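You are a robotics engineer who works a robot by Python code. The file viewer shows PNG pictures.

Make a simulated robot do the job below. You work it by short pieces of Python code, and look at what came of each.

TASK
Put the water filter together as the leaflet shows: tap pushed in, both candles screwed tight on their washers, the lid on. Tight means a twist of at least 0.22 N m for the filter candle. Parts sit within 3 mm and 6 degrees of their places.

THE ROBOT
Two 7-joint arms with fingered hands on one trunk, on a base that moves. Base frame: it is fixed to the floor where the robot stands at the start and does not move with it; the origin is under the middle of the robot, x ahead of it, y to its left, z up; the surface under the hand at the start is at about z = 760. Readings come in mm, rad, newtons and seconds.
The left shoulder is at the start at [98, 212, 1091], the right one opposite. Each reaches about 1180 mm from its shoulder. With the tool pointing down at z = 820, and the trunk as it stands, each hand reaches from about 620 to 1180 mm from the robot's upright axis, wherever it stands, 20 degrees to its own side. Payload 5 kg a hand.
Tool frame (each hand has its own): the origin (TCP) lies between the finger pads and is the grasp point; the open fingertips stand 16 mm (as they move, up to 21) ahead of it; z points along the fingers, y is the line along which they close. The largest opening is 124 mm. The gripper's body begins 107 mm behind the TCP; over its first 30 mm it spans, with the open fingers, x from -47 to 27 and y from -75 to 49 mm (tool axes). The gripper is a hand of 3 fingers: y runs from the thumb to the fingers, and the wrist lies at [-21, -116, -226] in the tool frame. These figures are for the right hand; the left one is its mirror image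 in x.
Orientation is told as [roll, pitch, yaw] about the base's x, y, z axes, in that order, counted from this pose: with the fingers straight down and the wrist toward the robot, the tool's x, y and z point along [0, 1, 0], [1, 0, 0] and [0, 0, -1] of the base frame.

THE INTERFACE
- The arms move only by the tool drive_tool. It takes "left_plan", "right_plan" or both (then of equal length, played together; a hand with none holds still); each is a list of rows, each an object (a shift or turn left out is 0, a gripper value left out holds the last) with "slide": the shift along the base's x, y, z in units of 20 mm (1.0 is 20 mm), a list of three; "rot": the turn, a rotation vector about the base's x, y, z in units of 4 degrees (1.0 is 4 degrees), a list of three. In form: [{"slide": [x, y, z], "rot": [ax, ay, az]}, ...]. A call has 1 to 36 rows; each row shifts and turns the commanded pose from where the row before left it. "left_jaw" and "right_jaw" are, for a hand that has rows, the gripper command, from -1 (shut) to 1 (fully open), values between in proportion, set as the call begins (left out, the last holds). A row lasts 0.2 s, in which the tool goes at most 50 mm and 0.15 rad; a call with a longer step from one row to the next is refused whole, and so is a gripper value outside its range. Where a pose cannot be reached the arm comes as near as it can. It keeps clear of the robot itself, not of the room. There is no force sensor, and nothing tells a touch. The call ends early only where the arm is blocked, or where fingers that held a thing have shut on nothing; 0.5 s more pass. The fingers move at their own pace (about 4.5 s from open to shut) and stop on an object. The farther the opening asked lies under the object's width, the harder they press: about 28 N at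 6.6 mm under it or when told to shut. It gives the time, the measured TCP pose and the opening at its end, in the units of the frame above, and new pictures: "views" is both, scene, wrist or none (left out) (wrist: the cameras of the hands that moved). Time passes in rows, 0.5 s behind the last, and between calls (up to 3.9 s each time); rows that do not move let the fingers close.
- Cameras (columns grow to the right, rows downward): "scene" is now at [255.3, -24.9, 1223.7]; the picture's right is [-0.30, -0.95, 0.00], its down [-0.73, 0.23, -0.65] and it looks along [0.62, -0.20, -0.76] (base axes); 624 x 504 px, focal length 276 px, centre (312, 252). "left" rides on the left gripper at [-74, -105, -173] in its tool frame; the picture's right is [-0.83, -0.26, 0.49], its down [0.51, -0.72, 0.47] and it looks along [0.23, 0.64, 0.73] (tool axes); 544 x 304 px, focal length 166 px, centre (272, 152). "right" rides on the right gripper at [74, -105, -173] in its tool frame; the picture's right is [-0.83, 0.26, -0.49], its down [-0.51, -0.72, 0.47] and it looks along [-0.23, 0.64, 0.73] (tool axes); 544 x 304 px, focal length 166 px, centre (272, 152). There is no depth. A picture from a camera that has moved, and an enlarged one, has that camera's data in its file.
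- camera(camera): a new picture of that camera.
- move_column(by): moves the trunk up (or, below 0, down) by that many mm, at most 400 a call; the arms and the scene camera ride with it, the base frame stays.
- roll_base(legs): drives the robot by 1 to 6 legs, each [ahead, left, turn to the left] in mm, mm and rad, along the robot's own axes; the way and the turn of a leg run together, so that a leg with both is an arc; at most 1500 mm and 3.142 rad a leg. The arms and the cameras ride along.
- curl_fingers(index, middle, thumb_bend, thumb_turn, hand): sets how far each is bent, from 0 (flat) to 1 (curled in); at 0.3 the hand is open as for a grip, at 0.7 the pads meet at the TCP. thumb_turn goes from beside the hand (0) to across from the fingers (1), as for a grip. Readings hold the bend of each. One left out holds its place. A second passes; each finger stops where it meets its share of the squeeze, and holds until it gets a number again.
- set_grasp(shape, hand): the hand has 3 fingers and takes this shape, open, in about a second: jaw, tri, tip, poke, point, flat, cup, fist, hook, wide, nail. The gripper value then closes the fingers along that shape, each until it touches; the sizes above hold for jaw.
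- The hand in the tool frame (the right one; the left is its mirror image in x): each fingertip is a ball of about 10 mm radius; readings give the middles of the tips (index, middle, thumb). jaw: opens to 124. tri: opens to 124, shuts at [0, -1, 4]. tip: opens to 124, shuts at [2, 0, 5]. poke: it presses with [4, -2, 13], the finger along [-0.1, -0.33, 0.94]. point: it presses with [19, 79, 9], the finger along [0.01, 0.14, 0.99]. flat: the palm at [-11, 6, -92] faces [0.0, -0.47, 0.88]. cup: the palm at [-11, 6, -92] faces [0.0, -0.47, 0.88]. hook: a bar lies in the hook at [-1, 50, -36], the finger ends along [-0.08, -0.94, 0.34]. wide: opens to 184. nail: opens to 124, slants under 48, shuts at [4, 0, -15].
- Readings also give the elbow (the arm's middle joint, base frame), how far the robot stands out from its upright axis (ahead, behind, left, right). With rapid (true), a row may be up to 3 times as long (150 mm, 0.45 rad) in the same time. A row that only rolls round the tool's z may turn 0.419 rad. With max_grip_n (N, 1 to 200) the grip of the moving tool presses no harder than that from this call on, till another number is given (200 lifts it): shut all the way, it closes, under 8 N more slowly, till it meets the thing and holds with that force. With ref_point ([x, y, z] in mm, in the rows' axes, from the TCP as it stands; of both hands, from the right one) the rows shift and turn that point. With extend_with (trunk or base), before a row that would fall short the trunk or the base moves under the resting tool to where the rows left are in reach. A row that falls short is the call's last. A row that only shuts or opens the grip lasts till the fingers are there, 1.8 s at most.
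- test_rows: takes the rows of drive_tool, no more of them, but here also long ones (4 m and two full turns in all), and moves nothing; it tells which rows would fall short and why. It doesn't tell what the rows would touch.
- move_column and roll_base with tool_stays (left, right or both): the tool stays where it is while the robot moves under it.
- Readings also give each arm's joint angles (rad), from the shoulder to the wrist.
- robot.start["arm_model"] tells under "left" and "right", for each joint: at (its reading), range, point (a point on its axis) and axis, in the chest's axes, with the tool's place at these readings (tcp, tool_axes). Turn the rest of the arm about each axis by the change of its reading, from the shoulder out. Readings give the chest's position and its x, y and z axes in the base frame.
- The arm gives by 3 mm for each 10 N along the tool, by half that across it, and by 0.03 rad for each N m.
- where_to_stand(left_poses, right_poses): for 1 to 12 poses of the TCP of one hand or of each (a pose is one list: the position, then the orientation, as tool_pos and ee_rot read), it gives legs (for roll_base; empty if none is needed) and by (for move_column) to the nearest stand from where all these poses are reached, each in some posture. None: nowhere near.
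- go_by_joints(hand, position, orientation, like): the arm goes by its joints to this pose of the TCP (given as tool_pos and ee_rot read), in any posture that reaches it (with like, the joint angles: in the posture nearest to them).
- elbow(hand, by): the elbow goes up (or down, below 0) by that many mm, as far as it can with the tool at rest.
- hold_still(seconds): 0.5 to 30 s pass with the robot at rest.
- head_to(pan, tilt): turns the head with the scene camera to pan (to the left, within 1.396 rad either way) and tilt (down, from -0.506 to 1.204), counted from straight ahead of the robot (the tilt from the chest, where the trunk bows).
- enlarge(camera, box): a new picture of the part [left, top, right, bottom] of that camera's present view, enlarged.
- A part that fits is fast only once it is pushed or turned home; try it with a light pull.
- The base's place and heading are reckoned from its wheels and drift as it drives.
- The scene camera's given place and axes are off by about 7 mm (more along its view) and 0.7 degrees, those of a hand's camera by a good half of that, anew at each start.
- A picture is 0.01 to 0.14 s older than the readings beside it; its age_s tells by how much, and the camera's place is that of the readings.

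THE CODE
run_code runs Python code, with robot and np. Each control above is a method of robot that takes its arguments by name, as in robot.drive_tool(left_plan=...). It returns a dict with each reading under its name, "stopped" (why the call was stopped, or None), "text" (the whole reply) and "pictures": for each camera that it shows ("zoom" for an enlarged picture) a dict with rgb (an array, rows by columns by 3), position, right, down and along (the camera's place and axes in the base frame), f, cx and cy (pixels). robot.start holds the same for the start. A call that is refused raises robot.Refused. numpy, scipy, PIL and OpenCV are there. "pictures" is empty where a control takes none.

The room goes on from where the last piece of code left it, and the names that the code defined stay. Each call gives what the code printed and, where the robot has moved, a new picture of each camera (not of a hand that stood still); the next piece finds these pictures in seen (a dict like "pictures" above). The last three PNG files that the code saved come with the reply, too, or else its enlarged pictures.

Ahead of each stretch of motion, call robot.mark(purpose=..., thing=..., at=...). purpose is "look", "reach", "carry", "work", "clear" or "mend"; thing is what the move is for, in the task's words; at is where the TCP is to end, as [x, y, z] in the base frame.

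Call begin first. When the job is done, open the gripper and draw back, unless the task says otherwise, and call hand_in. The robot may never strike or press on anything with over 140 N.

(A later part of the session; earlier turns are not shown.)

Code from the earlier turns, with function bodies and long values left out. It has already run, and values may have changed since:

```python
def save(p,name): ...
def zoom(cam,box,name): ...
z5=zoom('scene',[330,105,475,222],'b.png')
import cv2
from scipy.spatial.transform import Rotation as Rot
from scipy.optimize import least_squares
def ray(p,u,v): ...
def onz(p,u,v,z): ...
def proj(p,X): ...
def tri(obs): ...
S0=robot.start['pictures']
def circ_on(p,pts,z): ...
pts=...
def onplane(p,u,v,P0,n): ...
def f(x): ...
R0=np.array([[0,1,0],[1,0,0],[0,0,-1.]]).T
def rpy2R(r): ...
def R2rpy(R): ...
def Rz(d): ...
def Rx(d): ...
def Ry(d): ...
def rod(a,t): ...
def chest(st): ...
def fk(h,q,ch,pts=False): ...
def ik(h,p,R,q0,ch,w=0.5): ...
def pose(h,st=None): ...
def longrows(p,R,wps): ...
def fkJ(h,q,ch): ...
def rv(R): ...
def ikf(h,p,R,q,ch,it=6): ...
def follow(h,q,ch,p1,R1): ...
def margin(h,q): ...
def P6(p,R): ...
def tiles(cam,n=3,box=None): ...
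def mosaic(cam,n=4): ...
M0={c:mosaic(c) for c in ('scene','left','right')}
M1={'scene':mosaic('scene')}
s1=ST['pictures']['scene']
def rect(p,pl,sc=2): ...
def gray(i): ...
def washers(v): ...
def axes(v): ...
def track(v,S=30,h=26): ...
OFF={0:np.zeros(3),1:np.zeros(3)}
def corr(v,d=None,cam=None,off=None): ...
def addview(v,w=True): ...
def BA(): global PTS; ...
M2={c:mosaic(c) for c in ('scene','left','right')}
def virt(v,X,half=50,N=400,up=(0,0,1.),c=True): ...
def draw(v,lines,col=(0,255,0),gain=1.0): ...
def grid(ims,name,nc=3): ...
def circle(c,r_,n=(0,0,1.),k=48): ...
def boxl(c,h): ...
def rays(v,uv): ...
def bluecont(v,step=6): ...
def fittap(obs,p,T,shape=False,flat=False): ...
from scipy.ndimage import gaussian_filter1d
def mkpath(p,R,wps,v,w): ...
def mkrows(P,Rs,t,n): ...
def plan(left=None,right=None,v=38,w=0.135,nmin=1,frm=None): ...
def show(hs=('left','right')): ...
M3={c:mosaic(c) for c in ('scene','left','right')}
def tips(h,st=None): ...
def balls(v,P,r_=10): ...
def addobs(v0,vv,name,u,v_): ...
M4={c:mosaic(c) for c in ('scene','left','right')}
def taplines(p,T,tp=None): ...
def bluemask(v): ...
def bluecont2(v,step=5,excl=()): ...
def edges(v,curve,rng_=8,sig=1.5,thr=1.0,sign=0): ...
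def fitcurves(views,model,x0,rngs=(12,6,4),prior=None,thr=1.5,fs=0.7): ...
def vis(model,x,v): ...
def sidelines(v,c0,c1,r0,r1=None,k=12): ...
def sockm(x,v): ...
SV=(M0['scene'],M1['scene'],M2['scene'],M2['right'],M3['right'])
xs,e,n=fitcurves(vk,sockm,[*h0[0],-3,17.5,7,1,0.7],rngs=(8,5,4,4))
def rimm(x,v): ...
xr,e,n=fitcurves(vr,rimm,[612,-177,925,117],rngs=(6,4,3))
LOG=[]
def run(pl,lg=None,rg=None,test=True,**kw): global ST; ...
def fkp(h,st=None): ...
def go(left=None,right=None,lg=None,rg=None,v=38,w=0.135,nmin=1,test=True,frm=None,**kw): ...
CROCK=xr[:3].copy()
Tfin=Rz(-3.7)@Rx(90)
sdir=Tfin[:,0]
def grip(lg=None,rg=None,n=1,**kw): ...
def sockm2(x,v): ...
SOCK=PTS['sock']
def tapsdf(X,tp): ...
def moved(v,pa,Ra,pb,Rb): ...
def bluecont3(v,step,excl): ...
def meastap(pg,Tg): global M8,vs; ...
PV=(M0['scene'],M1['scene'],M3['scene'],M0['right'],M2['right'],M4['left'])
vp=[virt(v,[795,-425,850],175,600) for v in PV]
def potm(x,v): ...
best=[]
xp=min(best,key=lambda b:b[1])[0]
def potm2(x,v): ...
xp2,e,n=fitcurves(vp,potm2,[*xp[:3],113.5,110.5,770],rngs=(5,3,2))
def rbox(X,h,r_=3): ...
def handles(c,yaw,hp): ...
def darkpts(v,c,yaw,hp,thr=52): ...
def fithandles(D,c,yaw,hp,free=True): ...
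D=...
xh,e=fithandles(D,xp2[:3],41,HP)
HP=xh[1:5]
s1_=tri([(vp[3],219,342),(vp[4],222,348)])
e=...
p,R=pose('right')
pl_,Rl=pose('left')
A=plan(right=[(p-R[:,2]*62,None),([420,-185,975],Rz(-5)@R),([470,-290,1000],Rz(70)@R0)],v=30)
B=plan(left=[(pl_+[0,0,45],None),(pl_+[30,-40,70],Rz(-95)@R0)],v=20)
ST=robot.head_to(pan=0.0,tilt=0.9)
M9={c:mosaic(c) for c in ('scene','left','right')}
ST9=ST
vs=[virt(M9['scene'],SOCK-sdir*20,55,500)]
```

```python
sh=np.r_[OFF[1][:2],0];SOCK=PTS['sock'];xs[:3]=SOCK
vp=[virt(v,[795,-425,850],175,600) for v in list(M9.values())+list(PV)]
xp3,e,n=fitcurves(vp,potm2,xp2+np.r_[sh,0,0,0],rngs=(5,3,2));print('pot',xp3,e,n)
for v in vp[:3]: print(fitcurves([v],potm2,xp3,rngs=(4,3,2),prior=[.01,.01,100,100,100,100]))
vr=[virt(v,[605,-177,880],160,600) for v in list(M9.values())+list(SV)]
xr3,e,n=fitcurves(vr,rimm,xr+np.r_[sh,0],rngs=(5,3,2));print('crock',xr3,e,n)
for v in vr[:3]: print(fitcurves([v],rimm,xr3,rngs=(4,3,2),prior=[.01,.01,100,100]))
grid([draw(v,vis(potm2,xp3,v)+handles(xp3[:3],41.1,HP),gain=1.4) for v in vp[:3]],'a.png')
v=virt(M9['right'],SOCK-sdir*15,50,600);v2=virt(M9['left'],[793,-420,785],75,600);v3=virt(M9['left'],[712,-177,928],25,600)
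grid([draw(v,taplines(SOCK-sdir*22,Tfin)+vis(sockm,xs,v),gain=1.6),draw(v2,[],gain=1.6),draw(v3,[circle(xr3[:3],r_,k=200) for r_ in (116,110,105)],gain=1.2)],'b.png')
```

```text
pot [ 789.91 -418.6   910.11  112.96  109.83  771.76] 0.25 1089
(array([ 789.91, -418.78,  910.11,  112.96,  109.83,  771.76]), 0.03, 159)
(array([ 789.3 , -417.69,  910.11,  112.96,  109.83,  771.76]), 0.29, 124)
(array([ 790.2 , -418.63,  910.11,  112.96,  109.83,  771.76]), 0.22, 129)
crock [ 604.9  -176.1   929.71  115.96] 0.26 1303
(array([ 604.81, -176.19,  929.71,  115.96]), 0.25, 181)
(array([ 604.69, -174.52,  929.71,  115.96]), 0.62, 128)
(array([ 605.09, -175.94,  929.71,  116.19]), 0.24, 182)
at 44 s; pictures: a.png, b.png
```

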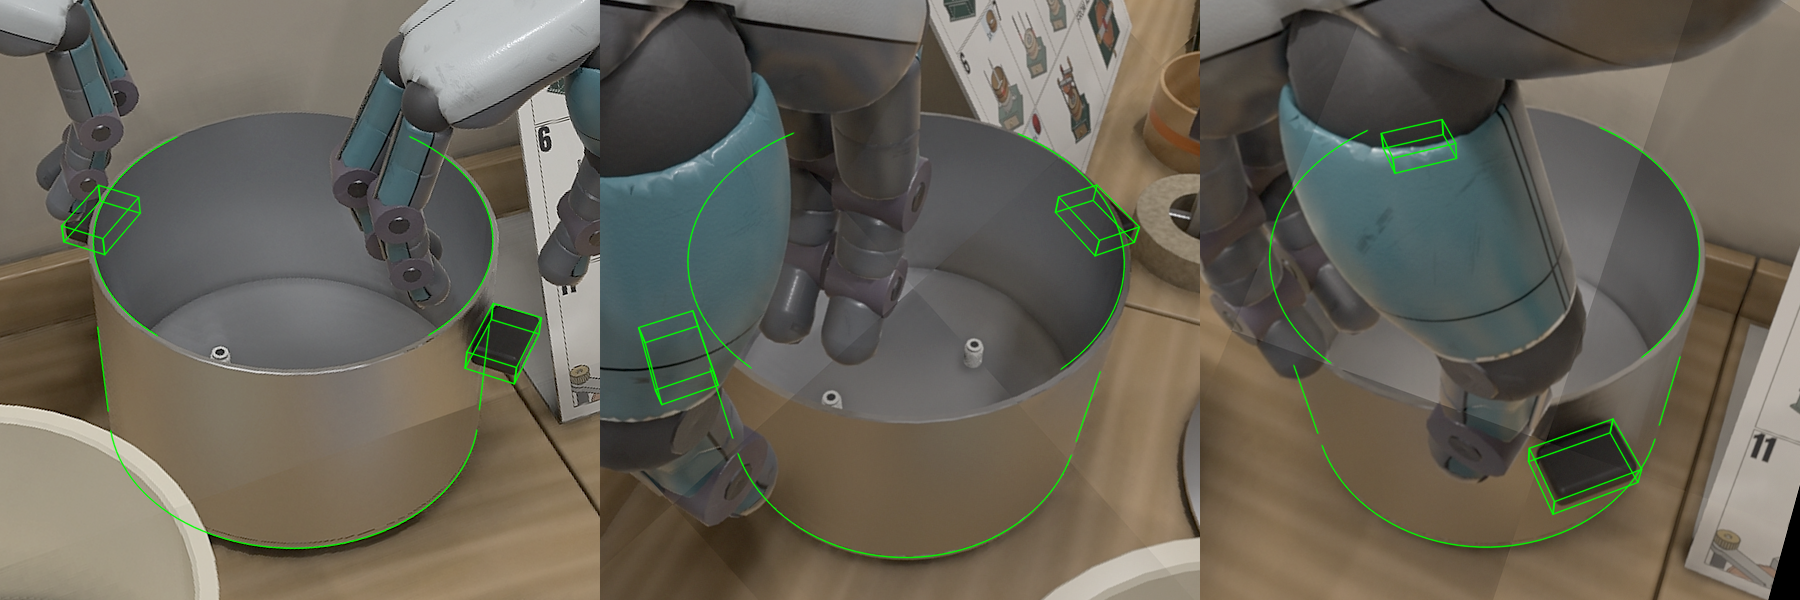

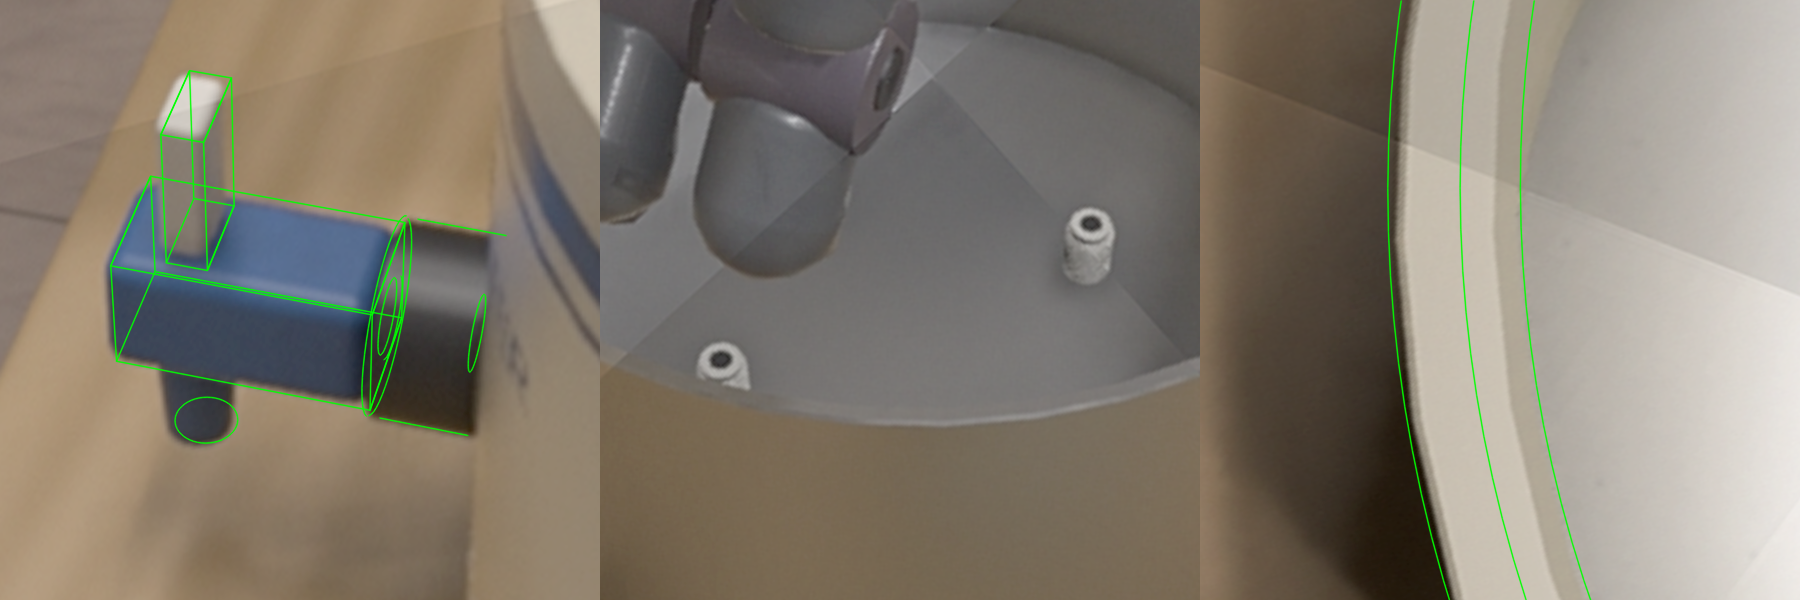

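```python
POT=xp3[:3].copy();CROCK=xr3[:3].copy()
AZ={'left':66,'right':238}
G={h:(POT+Rz(a)@[111,0,-9],Rz(a+180)@R0) for h,a in AZ.items()}
def smoothpath(P,n,sig=25):
    P=np.array(P,float);d=np.r_[0,np.cumsum(np.linalg.norm(np.diff(P[:,:3],axis=0),axis=1))];s=np.linspace(0,d[-1],int(d[-1])+1)
    X=np.c_[[np.interp(s,d,P[:,k]) for k in range(P.shape[1])]].T;m=min(int(4*sig),len(X)-1)
    Y=np.vstack([2*X[0]-X[m:0:-1],X,2*X[-1]-X[-2:-m-2:-1]]);Y=gaussian_filter1d(Y,sig,axis=0)[m:-m]
    wt=np.minimum(1,np.minimum(np.arange(n)+.7,np.arange(n)[::-1]+.6)/3);u=np.r_[0,np.cumsum(wt)]/wt.sum()*d[-1]
    Z=np.c_[[np.interp(u,s,Y[:,k]) for k in range(P.shape[1])]].T;Z[0]=P[0];Z[-1]=P[-1];return Z
def potwps(Z,H,c0):
    return {h:[(z[:3]+Rz(z[3])@(H[h][0]-c0),Rz(z[3])@H[h][1]) for z in Z[1:]] for h in H}
top=CROCK[2]+138.3
Z=smoothpath([[*POT,0],[POT[0],POT[1],top+45,0],[CROCK[0],CROCK[1],top+45,45.2],[CROCK[0],CROCK[1],top+15,45.2]],24,15)
W=potwps(Z,G,POT)
print(robot.test_rows(**{h+'_plan':longrows(*pose(h),[(G[h][0]+[0,0,45],G[h][1]),G[h]]+W[h]) for h in G})['text'])
robot.mark(purpose='reach',thing='upper pot',at=G['right'][0].tolist())
go(**{h:[(G[h][0]+[0,0,50],G[h][1]),G[h]] for h in G},v=22,lg=30,rg=30)
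M10={c:mosaic(c) for c in ('scene','left','right')}
for h in G: print(h,np.linalg.norm((tips(h)-POT)[:,:2],axis=1),tips(h)[:,2])
vp=[virt(v,[790,-420,870],175,600) for v in M10.values()]
grid([draw(v,vis(potm2,xp3,v),gain=1.4) for v in vp],'a.png')
```

```text
every row is in reach
left fingertips at the last pose, as now bent (base frame): [[567.0, -101.0, 1070.0], [589.0, -92.0, 1070.0], [555.0, -47.0, 1072.0]]
right fingertips at the last pose, as now bent (base frame): [[616.0, -257.0, 1069.0], [639.0, -251.0, 1069.0], [638.0, -314.0, 1070.0]]
left asked [ 54.96 -53.6  -87.99] read [ 55.9 -54.6 -86.3] joints [ 54.69 -53.04 -88.32]
right asked [ 98.49 -65.33 -99.99] read [ 99.9 -64.5 -99.2] joints [ 98.65 -64.81 -99.84]
t 46.0 stopped None
left [836.0, -318.2, 902.8] [   0.11   -0.06 -114.13] gap 27.8 [[-7.9, 25.6, 5.7], [14.9, 24.4, 5.2], [0.1, -25.2, 3.9]] 
   q [1.616, -0.021, -1.108, 0.688, 1.63, -1.457, -1.405] elb [525.5, 13.5, 1144.5]
right [732.5, -511.9, 901.9] [-0.34  0.06 58.21] gap 29.3 [[8.2, 24.6, 5.6], [-14.9, 25.6, 4.9], [0.9, -25.1, 3.1]] 
   q [0.862, 0.667, -0.133, 1.627, -1.943, 1.543, 2.377] elb [278.1, -658.2, 967.5]
left [ 85.14  87.52 135.67] [897.11 897.65 898.88]
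right [ 85.31  85.33 134.65] [896.23 897.06 898.82]
at 46 s; pictures: scene, right, left, a.png
```

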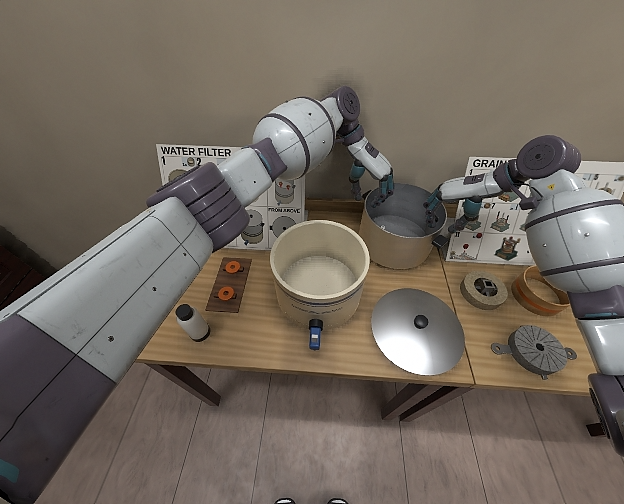

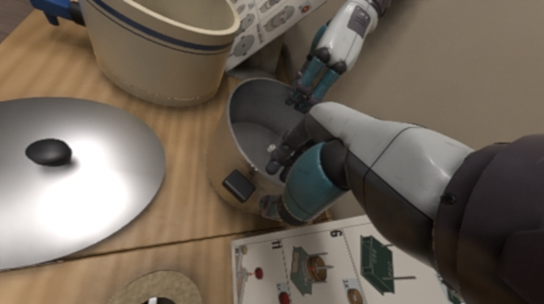

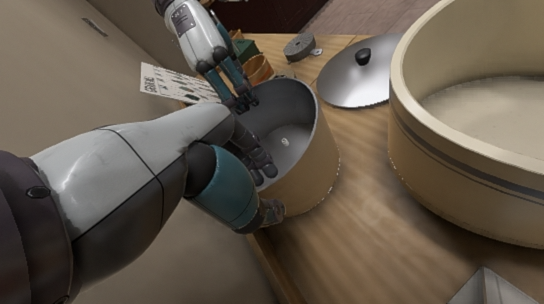

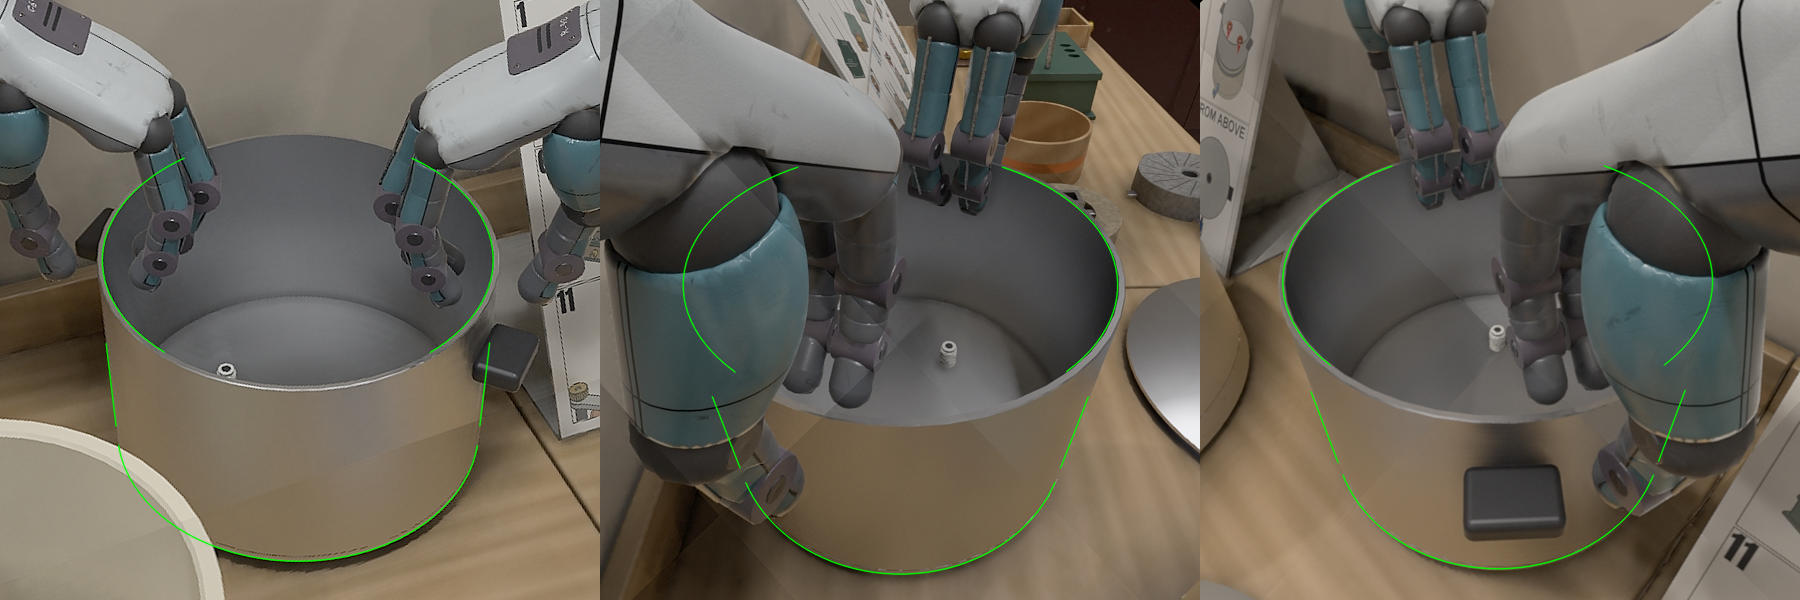

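```python
grip(lg=0,rg=0,max_grip_n=200)
H={h:pose(h) for h in G}
robot.mark(purpose='carry',thing='upper pot',at=(CROCK+Rz(283.2)@[111,0,130]).tolist())
go(**{h:[(H[h][0]+[0,0,30],None)] for h in G},v=10)
def potm3(x,v):
    Rp=Rot.from_rotvec(np.radians([x[3],x[4],0])).as_matrix();c=x[:3];n=Rp[:,2];e=v['position']-c
    i=circle(c,109.85,n,k=120);t=((i-c)@e)/np.linalg.norm(e[:2])/110
    b=circle(c-n*138.3,113,n,k=120)
    return [(i,np.abs(t)<0.8),(b,((b-c+n*138.3)@e)>113**2)]+sidelines(v,c-n*55,c-n*125,113,k=25)
M11={c:mosaic(c) for c in ('scene','left','right')}
vp=[virt(v,POT+[0,0,-20],175,600) for v in M11.values()]
x_,e,n=fitcurves(vp,potm3,[*(POT+[0,0,28]),0,0],rngs=(7,4,2));print(x_-np.r_[POT,0,0],e,n)
grid([draw(v,vis(potm3,x_,v),gain=1.4) for v in vp],'a.png')
```

```text
left asked [0 0 0] read [-0.3 -0.1 -1.4] joints [ 0.4  -0.63 -0.65]
right asked [0 0 0] read [-0.2  0.6 -2. ] joints [ 0.16  0.85 -2.14]
t 47.6 stopped None
left [835.7, -318.3, 901.4] [   0.     -0.06 -114.13] gap 0.0 [[-9.5, 5.5, 4.6], [15.1, 6.8, 4.6], [-0.1, -9.1, 2.9]] 
   q [1.616, -0.021, -1.108, 0.688, 1.63, -1.456, -1.403] elb [525.5, 13.5, 1144.5]
right [732.3, -511.3, 899.9] [-0.17  0.   58.27] gap 0.1 [[7.8, 6.7, 4.0], [-14.6, 8.9, 5.2], [-0.2, -9.2, 3.1]] 
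   q [0.86, 0.665, -0.133, 1.627, -1.943, 1.541, 2.375] elb [276.5, -661.0, 967.5]
left asked [ 0.  0. 30.] read [ 0.4  0.7 29.9] joints [-0.71 -1.21 29.07]
right asked [ 0.  0. 30.] read [ 0.2 -0.7 28.6] joints [ 0.49  0.44 29.75]
t 48.9 stopped None
left [836.1, -317.6, 931.3] [  -0.11   -0.11 -114.19] gap 0.0 [[-6.3, 5.9, 4.4], [15.9, 6.9, 4.9], [0.9, -9.7, 2.8]] 
   q [1.646, -0.007, -1.121, 0.723, 1.66, -1.473, -1.368] elb [531.8, 17.9, 1155.9]
right [732.5, -512.0, 928.5] [-0.17  0.   58.27] gap 0.1 [[6.5, 8.0, 3.3], [-16.9, 9.1, 4.3], [-0.2, -9.2, 3.1]] 
   q [0.894, 0.677, -0.133, 1.646, -1.925, 1.576, 2.409] elb [288.6, -666.7, 974.1]
[ 1.77  0.69 29.49 -0.12  0.2 ] 0.46 408
at 49 s; pictures: scene, right, left, a.png
```

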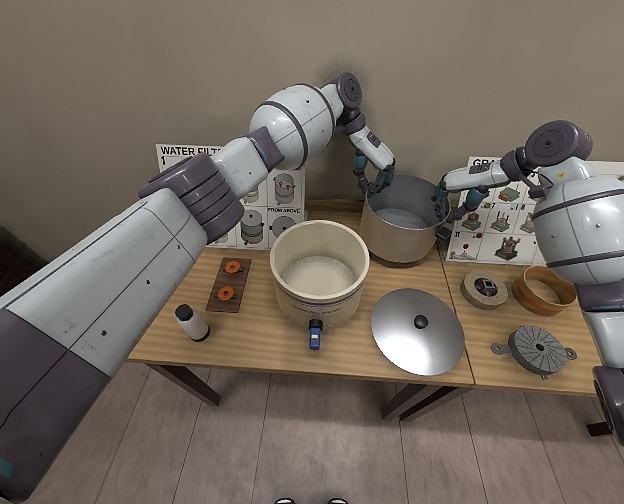

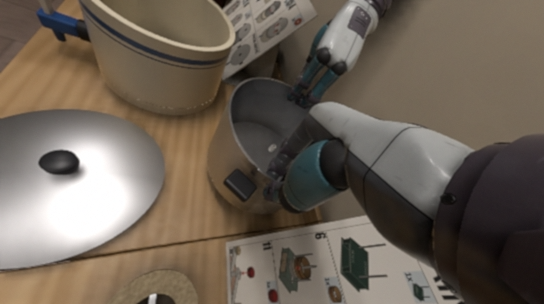

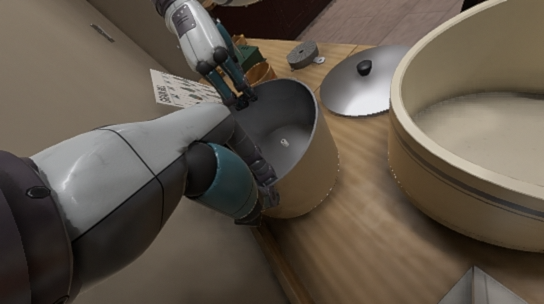

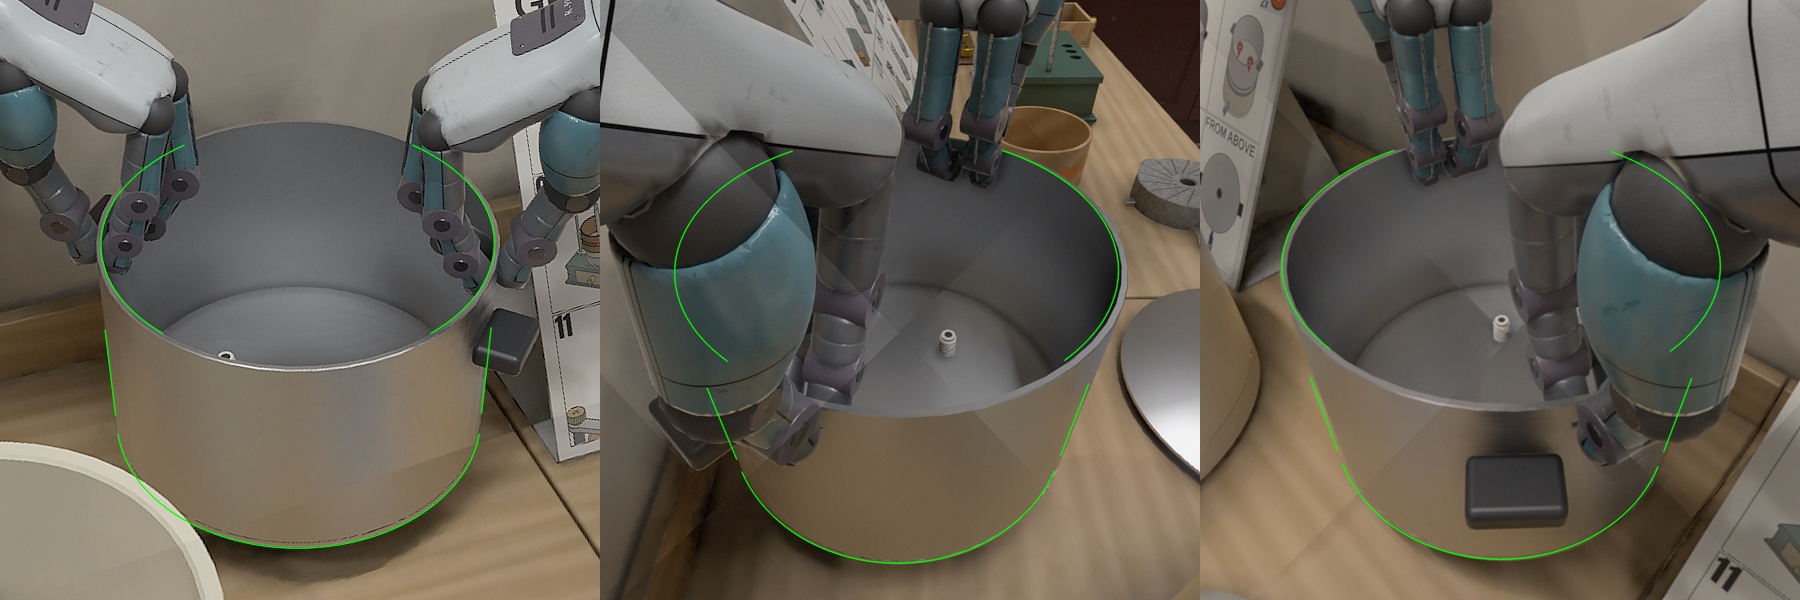

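```python
c0=x_[:3].copy();H={h:pose(h) for h in G}
Z=smoothpath([[*c0,0],[c0[0],c0[1],top+45,0],[CROCK[0],CROCK[1],top+45,45.2],[CROCK[0],CROCK[1],top+15,45.2]],24,15)
W=potwps(Z,H,c0)
run({h+'_plan':longrows(*H[h],W[h]) for h in G})
M12={c:mosaic(c) for c in ('scene','left','right')}
for v in M12.values(): addview(v)
BA()
vp=[virt(v,CROCK+[0,0,50],175,600) for v in M12.values()]
x_,e,n=fitcurves(vp,potm3,[CROCK[0],CROCK[1],top+15,0,0],rngs=(7,4,2));print(x_-np.r_[CROCK[:2],top,0,0],e,n)
def crockm(x,v):
    o=circle(x[:3],116,k=120);return [(o,((o-x[:3])@(v['position']-x[:3]))>116**2)]+sidelines(v,x[:3]-[0,0,5],x[:3]-[0,0,140],116,k=30)
xc,e,n=fitcurves(vp,crockm,CROCK,rngs=(4,3,2),prior=[0,0,5]);print(xc-CROCK,e,n)
grid([draw(v,vis(potm3,x_,v)+vis(crockm,xc,v)+handles(x_[:3],86.3,HP),gain=1.4) for v in vp]+[draw(v,[],gain=1.4) for v in vp],'a.png')
```

```text
left asked [-271.07  243.69  143.41] read [-272.4  243.   144. ] joints [-270.83  244.76  144.92]
right asked [-102.53  227.6   143.41] read [-103.4  227.3  145.3] joints [-104.23  226.51  145.66]
t 54.2 stopped None
left [563.7, -74.6, 1075.3] [ -0.06  -0.17 -69.1 ] gap 0.0 [[-8.2, 6.3, 5.3], [15.9, 6.9, 4.9], [0.3, -9.4, 3.2]] 
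   q [1.454, 0.916, -0.946, 2.225, 1.459, -1.267, -0.014] elb [355.0, 412.9, 1152.8]
right [629.1, -284.7, 1073.8] [  0.06   0.   102.96] gap 0.1 [[9.8, 6.7, 4.3], [-15.1, 7.9, 4.9], [-0.6, -9.4, 3.4]] 
   q [1.293, 0.67, -0.616, 1.874, -1.463, 1.719, 2.37] elb [395.0, -648.0, 1070.6]
scene 24 ['w2']
left 27 ['w2']
right 1 []
scene [ 4.2  -2.68 -2.28] [ 0.28 -0.22 -0.15] sd [0.83 0.89 1.22]
left [ 0.97 -2.59  5.66] [ 0.13 -0.16  0.23] sd [0.62 0.67 0.82]
right [-0.25 -0.29 -3.23] [-0.08  0.06  0.1 ] sd [0.58 0.51 0.86]
off {0: array([-1.18, -0.28, -0.07]), 1: array([-2.64,  0.1 , -0.03]), 2: array([0., 0., 0.])}
view devs [0.6 0.2 0.6 1.4 1.  1.5 0.8 0.2 1.3 1.  0.2 1.2 0.1 2.5 0.2 0.  0.7 0.2 1.  0.5] rms [0.11 0.08 0.12 0.12 0.11 0.15 0.12 0.11 0.19 0.14 0.1  0.15 0.12 0.18 0.08 0.   0.16 0.09 0.3  0.05]
sock [ 471.21 -168.14  818.75] [0.72 0.81 0.84]
tap0 [502.09 220.82 773.23] [0.9  1.   0.89]
w1 [587.7   76.13 779.77] [0.77 0.89 0.84]
w2 [676.05  74.31 779.93] [0.79 0.9  0.86]
[-1.54 -0.51 16.19 -0.47  0.16] 0.27 413
[ 0.01 -0.68  4.28] 0.35 311
at 54 s; pictures: scene, right, left, a.png
```

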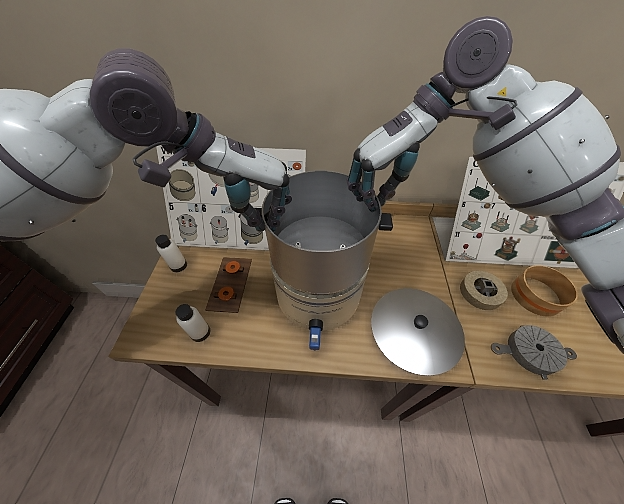

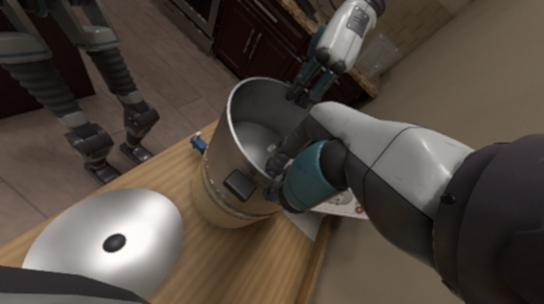

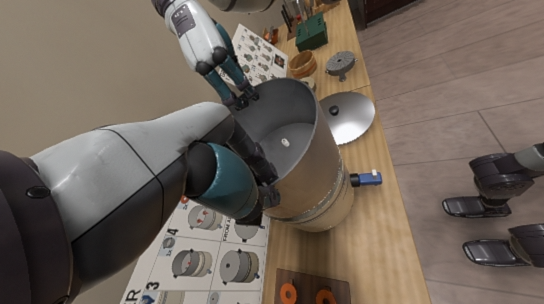

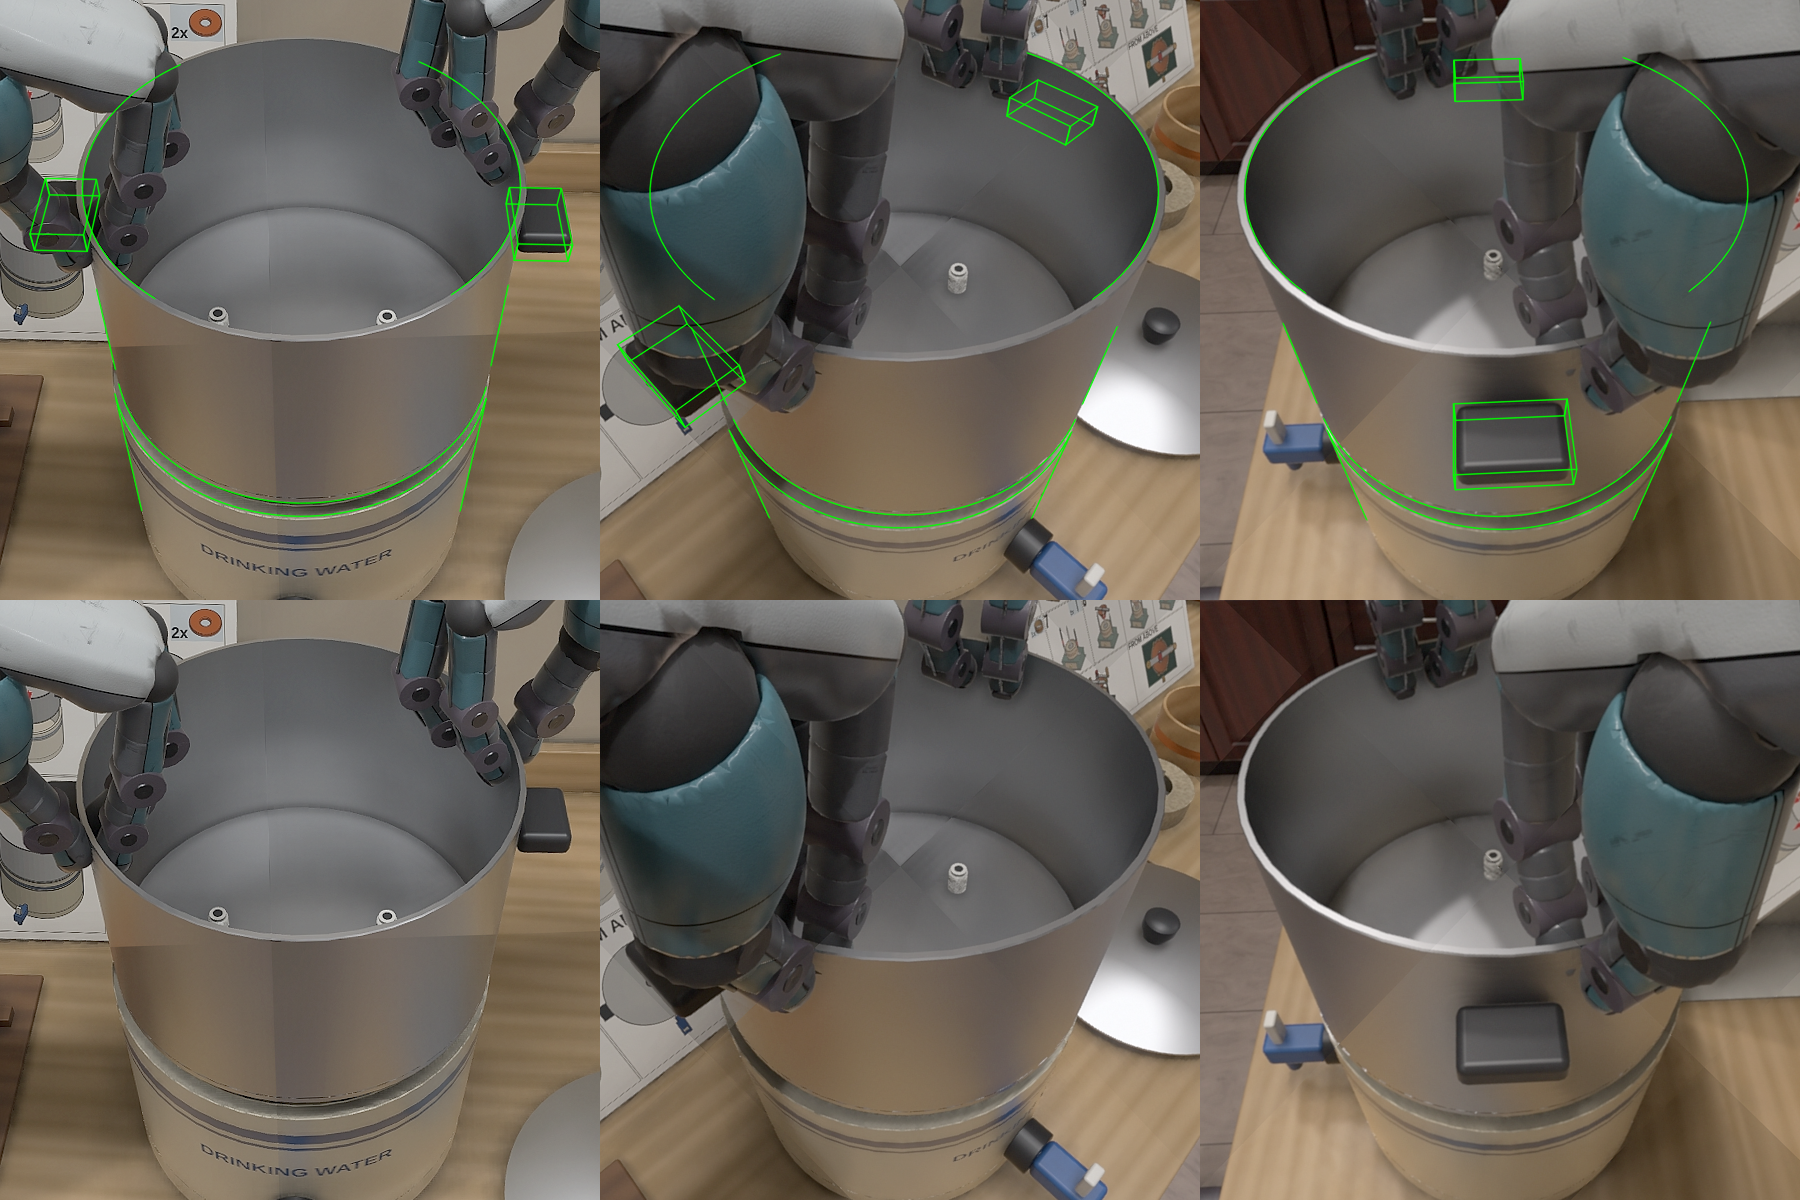

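```python
sA=tri([(vp[0],218,313),(vp[2],293,256)]);sB=tri([(vp[0],387,316),(vp[1],358,269)]);print(sA,sB)
d=sA[0]-sB[0];yw=np.degrees(np.arctan2(d[1],d[0]));print(yw,np.linalg.norm(d),(sA[0]+sB[0])/2,x_[:3]-(sA[0]+sB[0])/2)
vr=[virt(v,[605,-177,880],160,600) for v in list(M9.values())+list(SV)]
xr3,e,n=fitcurves(vr,rimm,xr3,rngs=(3,2));CROCK=xr3[:3].copy();print(CROCK);SOCK=PTS['sock']
nrm=Rot.from_rotvec(np.radians([x_[3],x_[4],0])).as_matrix()[:,2];bot=x_[:3]-138.3*nrm;dd=CROCK-bot;print(dd)
H={h:pose(h) for h in G};dy=np.clip(86.3-yw,-2,2)
Z=np.array([[*bot,0],[*(bot+[dd[0],dd[1],-3]),dy]]+[[*(bot+[dd[0],dd[1],z]),dy] for z in np.linspace(-6,dd[2]-1.0,5)])
W=potwps(Z,H,bot)
run({h+'_plan':longrows(*H[h],W[h]) for h in G})
M13={c:mosaic(c) for c in ('scene','left','right')}
for v in M13.values(): addview(v)
BA()
vp=[virt(v,CROCK+[0,0,50],175,600) for v in M13.values()];top=CROCK[2]+138.3
x_,e,n=fitcurves(vp,potm3,[CROCK[0],CROCK[1],top,0,0],rngs=(4,3,2));print(x_-np.r_[CROCK[:2],top,0,0],e,n)
grid([draw(v,vis(potm3,x_,v),gain=1.4) for v in vp]+[draw(v,[],gain=1.4) for v in vp],'a.png')
```

```text
(array([ 606.07, -127.88,  967.99]), [0.5, 0.5]) (array([ 600.3 , -227.25,  968.26]), [0.1, 0.1])
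86.67976584091807 99.53362665921591 [ 603.19 -177.57  968.13] [  0.18   0.95 116.07]
[ 605.07 -176.67  929.8 ]
[  2.08   1.08 -16.1 ]
left asked [  2.77   1.34 -17.1 ] read [  4.1   0.5 -15.8] joints [  4.34  -0.31 -15.62]
right asked [  1.37   0.91 -17.1 ] read [  0.1   0.5 -17.4] joints [  2.61  -0.7  -17.65]
t 55.9 stopped None
left [567.8, -74.1, 1059.5] [  0.    -0.29 -69.16] gap 0.0 [[-8.2, 6.3, 5.3], [15.9, 6.9, 4.9], [0.3, -9.4, 3.2]] 
   q [1.44, 0.923, -0.97, 2.217, 1.442, -1.237, -0.033] elb [351.5, 419.3, 1149.8]
right [629.2, -284.2, 1056.4] [ -0.06   0.   102.85] gap 0.1 [[10.9, 7.2, 4.9], [-15.0, 8.0, 5.1], [-0.6, -9.4, 3.4]] 
   q [1.269, 0.674, -0.625, 1.871, -1.482, 1.7, 2.347] elb [389.2, -653.4, 1064.7]
scene 25 ['w2']
left 26 ['w2']
right 0 []
scene [ 4.29 -2.62 -2.31] [ 0.29 -0.22 -0.16] sd [0.81 0.86 1.19]
left [ 0.94 -2.5   5.62] [ 0.14 -0.16  0.21] sd [0.61 0.65 0.8 ]
right [-0.28 -0.29 -3.26] [-0.07  0.06  0.09] sd [0.57 0.5  0.85]
off {0: array([-1.37, -0.3 , -0.08]), 1: array([-2.87,  0.09, -0.04]), 2: array([0., 0., 0.])}
view devs [0.6 0.2 0.5 1.4 1.  1.5 0.8 0.2 1.5 1.  0.2 1.2 0.1 2.5 0.2 0.  0.7 0.2 1.3 0.5 0.2 0.7 0. ] rms [0.11 0.08 0.12 0.13 0.11 0.15 0.13 0.11 0.19 0.14 0.11 0.15 0.12 0.18 0.08 0.   0.16 0.08 0.28 0.05 0.08 0.59 0.  ]
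sock [ 471.03 -168.17  818.8 ] [0.67 0.74 0.82]
tap0 [501.9  220.81 773.22] [0.82 0.93 0.87]
w1 [587.53  76.12 779.79] [0.69 0.81 0.83]
w2 [675.92  74.28 779.97] [0.72 0.82 0.85]
[ 0.08  0.05  0.94 -0.16 -0.12] 0.38 421
at 56 s; pictures: scene, right, left, a.png
```

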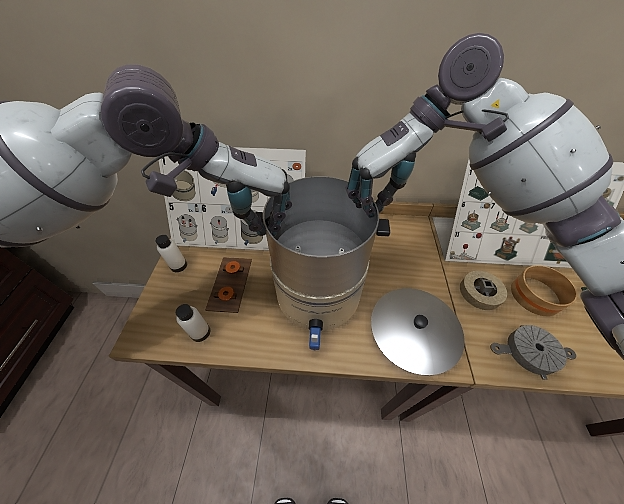

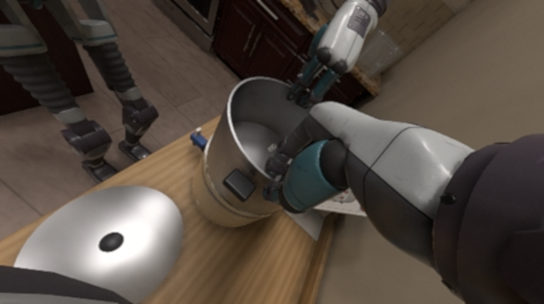

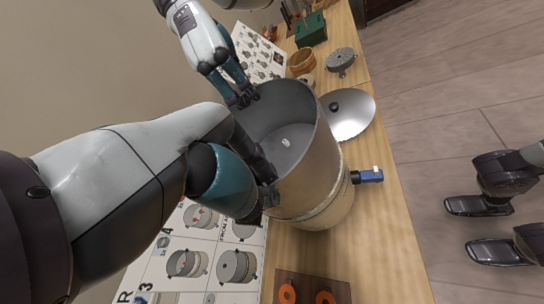

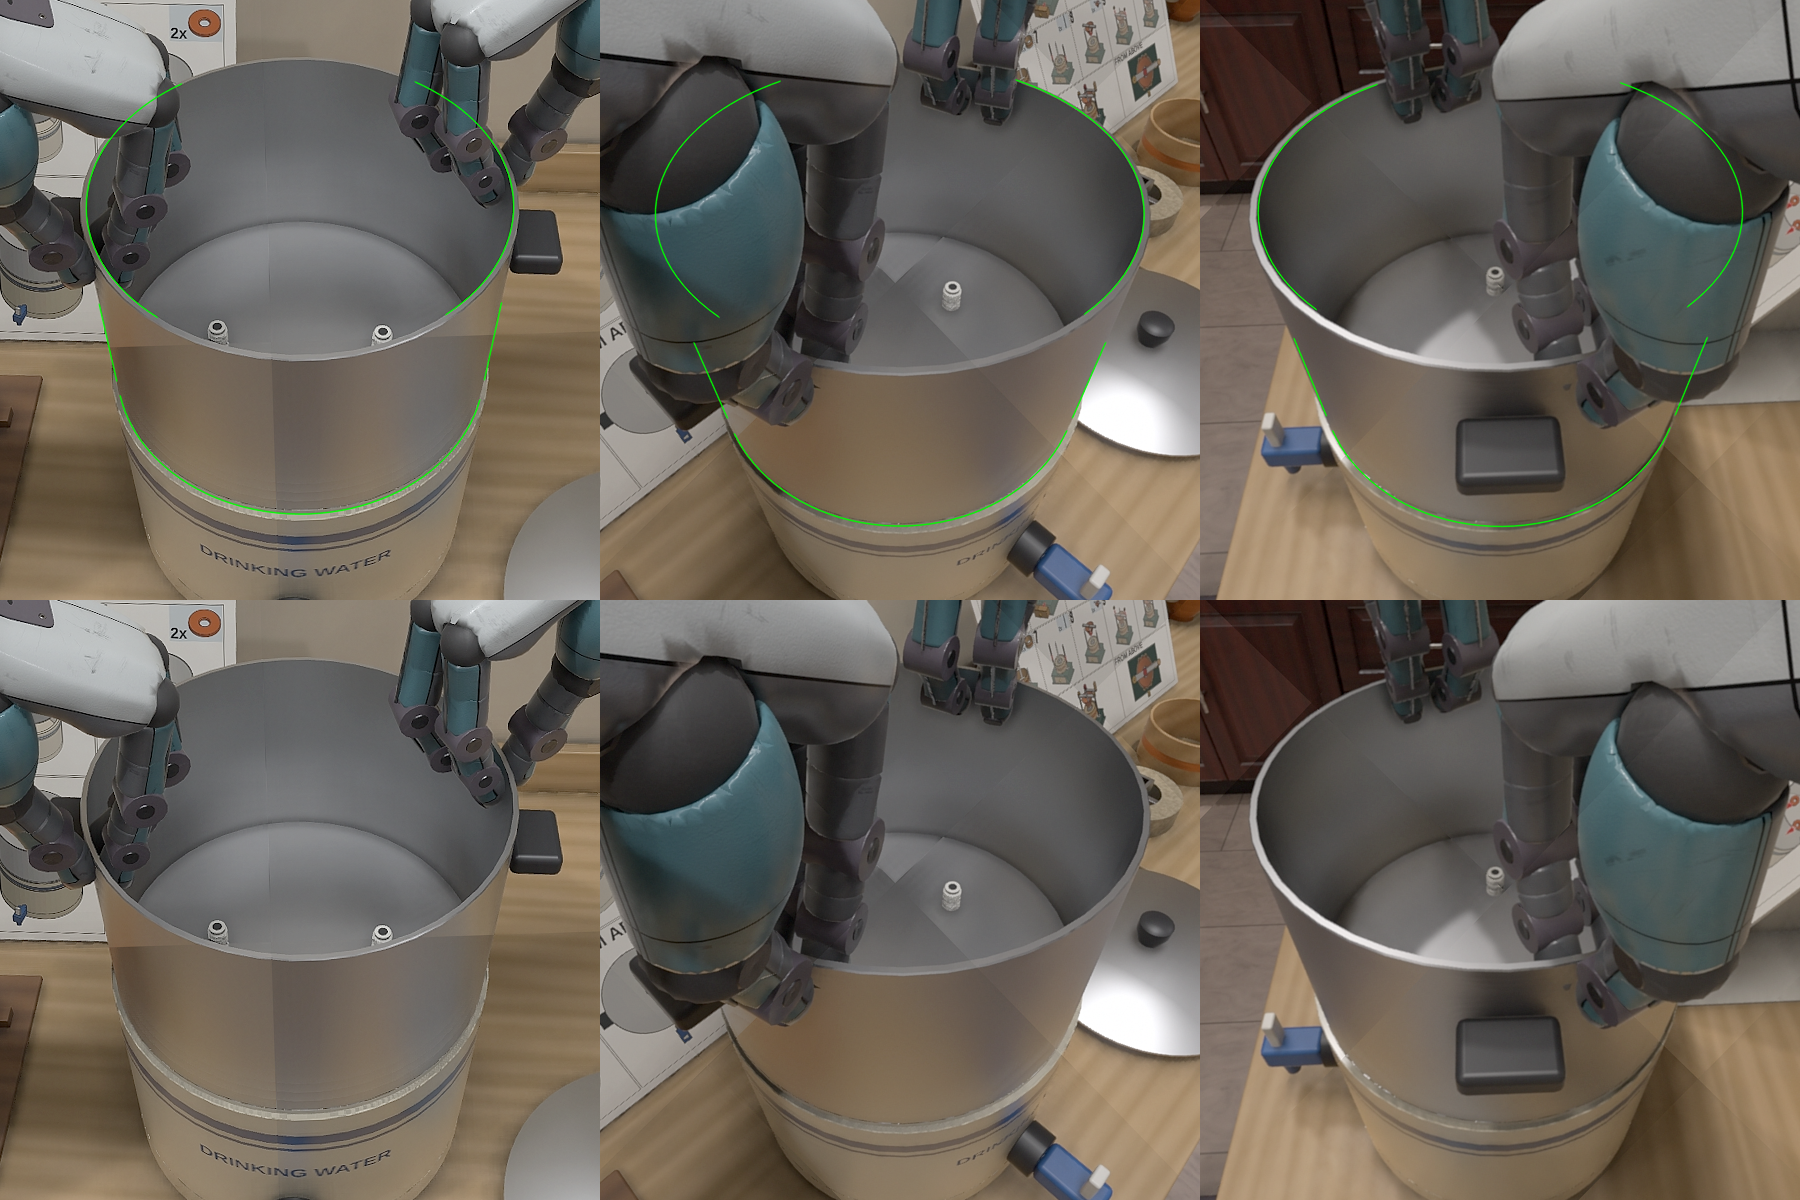

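```python
ST13=ST
for M in (M12,M13): M['left']['obs'].pop('w2',None)
BA()
def toolview(v,p,R):
    v=corr(v);return moved(v,p,R,np.zeros(3),np.eye(3))
def gridimg(v,pl,labs,sc=2.2):
    im=np.clip(255*(rect(v,pl,sc)/255.)**(1/1.4),0,255).astype(np.uint8);O,a,b,W,H=pl
    for i in range(0,W+1,20):
        cv2.line(im,(int(i*sc),0),(int(i*sc),int(H*sc)),(0,200,0) if abs(O@a+i)<1 else (230,230,120),1);cv2.putText(im,str(int((O+a*i)@np.abs(a))),(int(i*sc)+1,12),0,.38,(255,0,0),1)
    for j in range(0,H+1,20):
        cv2.line(im,(0,int(j*sc)),(int(W*sc),int(j*sc)),(230,230,120),1);cv2.putText(im,str(int((O+b*j)@np.abs(b))),(1,int(j*sc)-2),0,.38,(255,0,0),1)
    return im
S10=LOG[-5][2];print(S10['clock'])
tv1=toolview(M13['scene'],*pose('left'));tv2=toolview(M13['right'],*pose('left'));tv3=toolview(M9['right'],*pose('left',ST9));tv4=toolview(M10['scene'],*pose('left',S10));tv5=toolview(M9['scene'],*pose('left',ST9))
for t in (tv1,tv2,tv3,tv4,tv5): print(t['position'])
ez=np.array([0,0,1.]);ey=np.array([0,1.,0]);ex=np.array([1.,0,0])
grid([gridimg(tv1,(np.array([5,-140,-220.]),ey,ez,240,240),0),gridimg(tv5,(np.array([5,-140,-220.]),ey,ez,240,240),0),gridimg(tv2,(np.array([-120,20,-220.]),ex,ez,240,240),0),gridimg(tv3,(np.array([-120,-20,-220.]),ex,ez,240,240),0)],'a.png',2)
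```

```text
scene [ 3.99 -2.64 -2.3 ] [ 0.28 -0.21 -0.14] sd [0.82 0.87 1.19]
left [ 1.07 -2.41  5.93] [ 0.13 -0.18  0.21] sd [0.61 0.65 0.8 ]
right [-0.31 -0.37 -3.2 ] [-0.08  0.06  0.1 ] sd [0.57 0.5  0.85]
off {0: array([-1.42, -0.14, -0.09]), 1: array([-2.92,  0.32, -0.05]), 2: array([0., 0., 0.])}
view devs [0.6 0.2 0.6 1.4 1.  1.6 0.7 0.2 1.4 1.  0.2 1.2 0.2 2.3 0.2 0.  0.6 0.2 1.  0.5 0.2 0.9 0. ] rms [0.11 0.08 0.13 0.12 0.11 0.15 0.12 0.11 0.21 0.14 0.1  0.15 0.12 0.17 0.08 0.   0.16 0.08 0.09 0.05 0.08 0.1  0.  ]
sock [ 471.02 -167.87  818.56] [0.67 0.75 0.82]
tap0 [502.02 221.14 773.12] [0.82 0.94 0.87]
w1 [587.61  76.41 779.6 ] [0.7  0.82 0.83]
w2 [675.95  74.6  779.75] [0.72 0.82 0.85]
46.0
[-368.35  -44.29 -380.1 ]
[-107.29  314.28 -172.39]
[-229.98  279.68 -188.03]
[-636.56  114.6  -536.9 ]
[-579.46  -50.42 -450.02]
at 56 s; pictures: a.png
```

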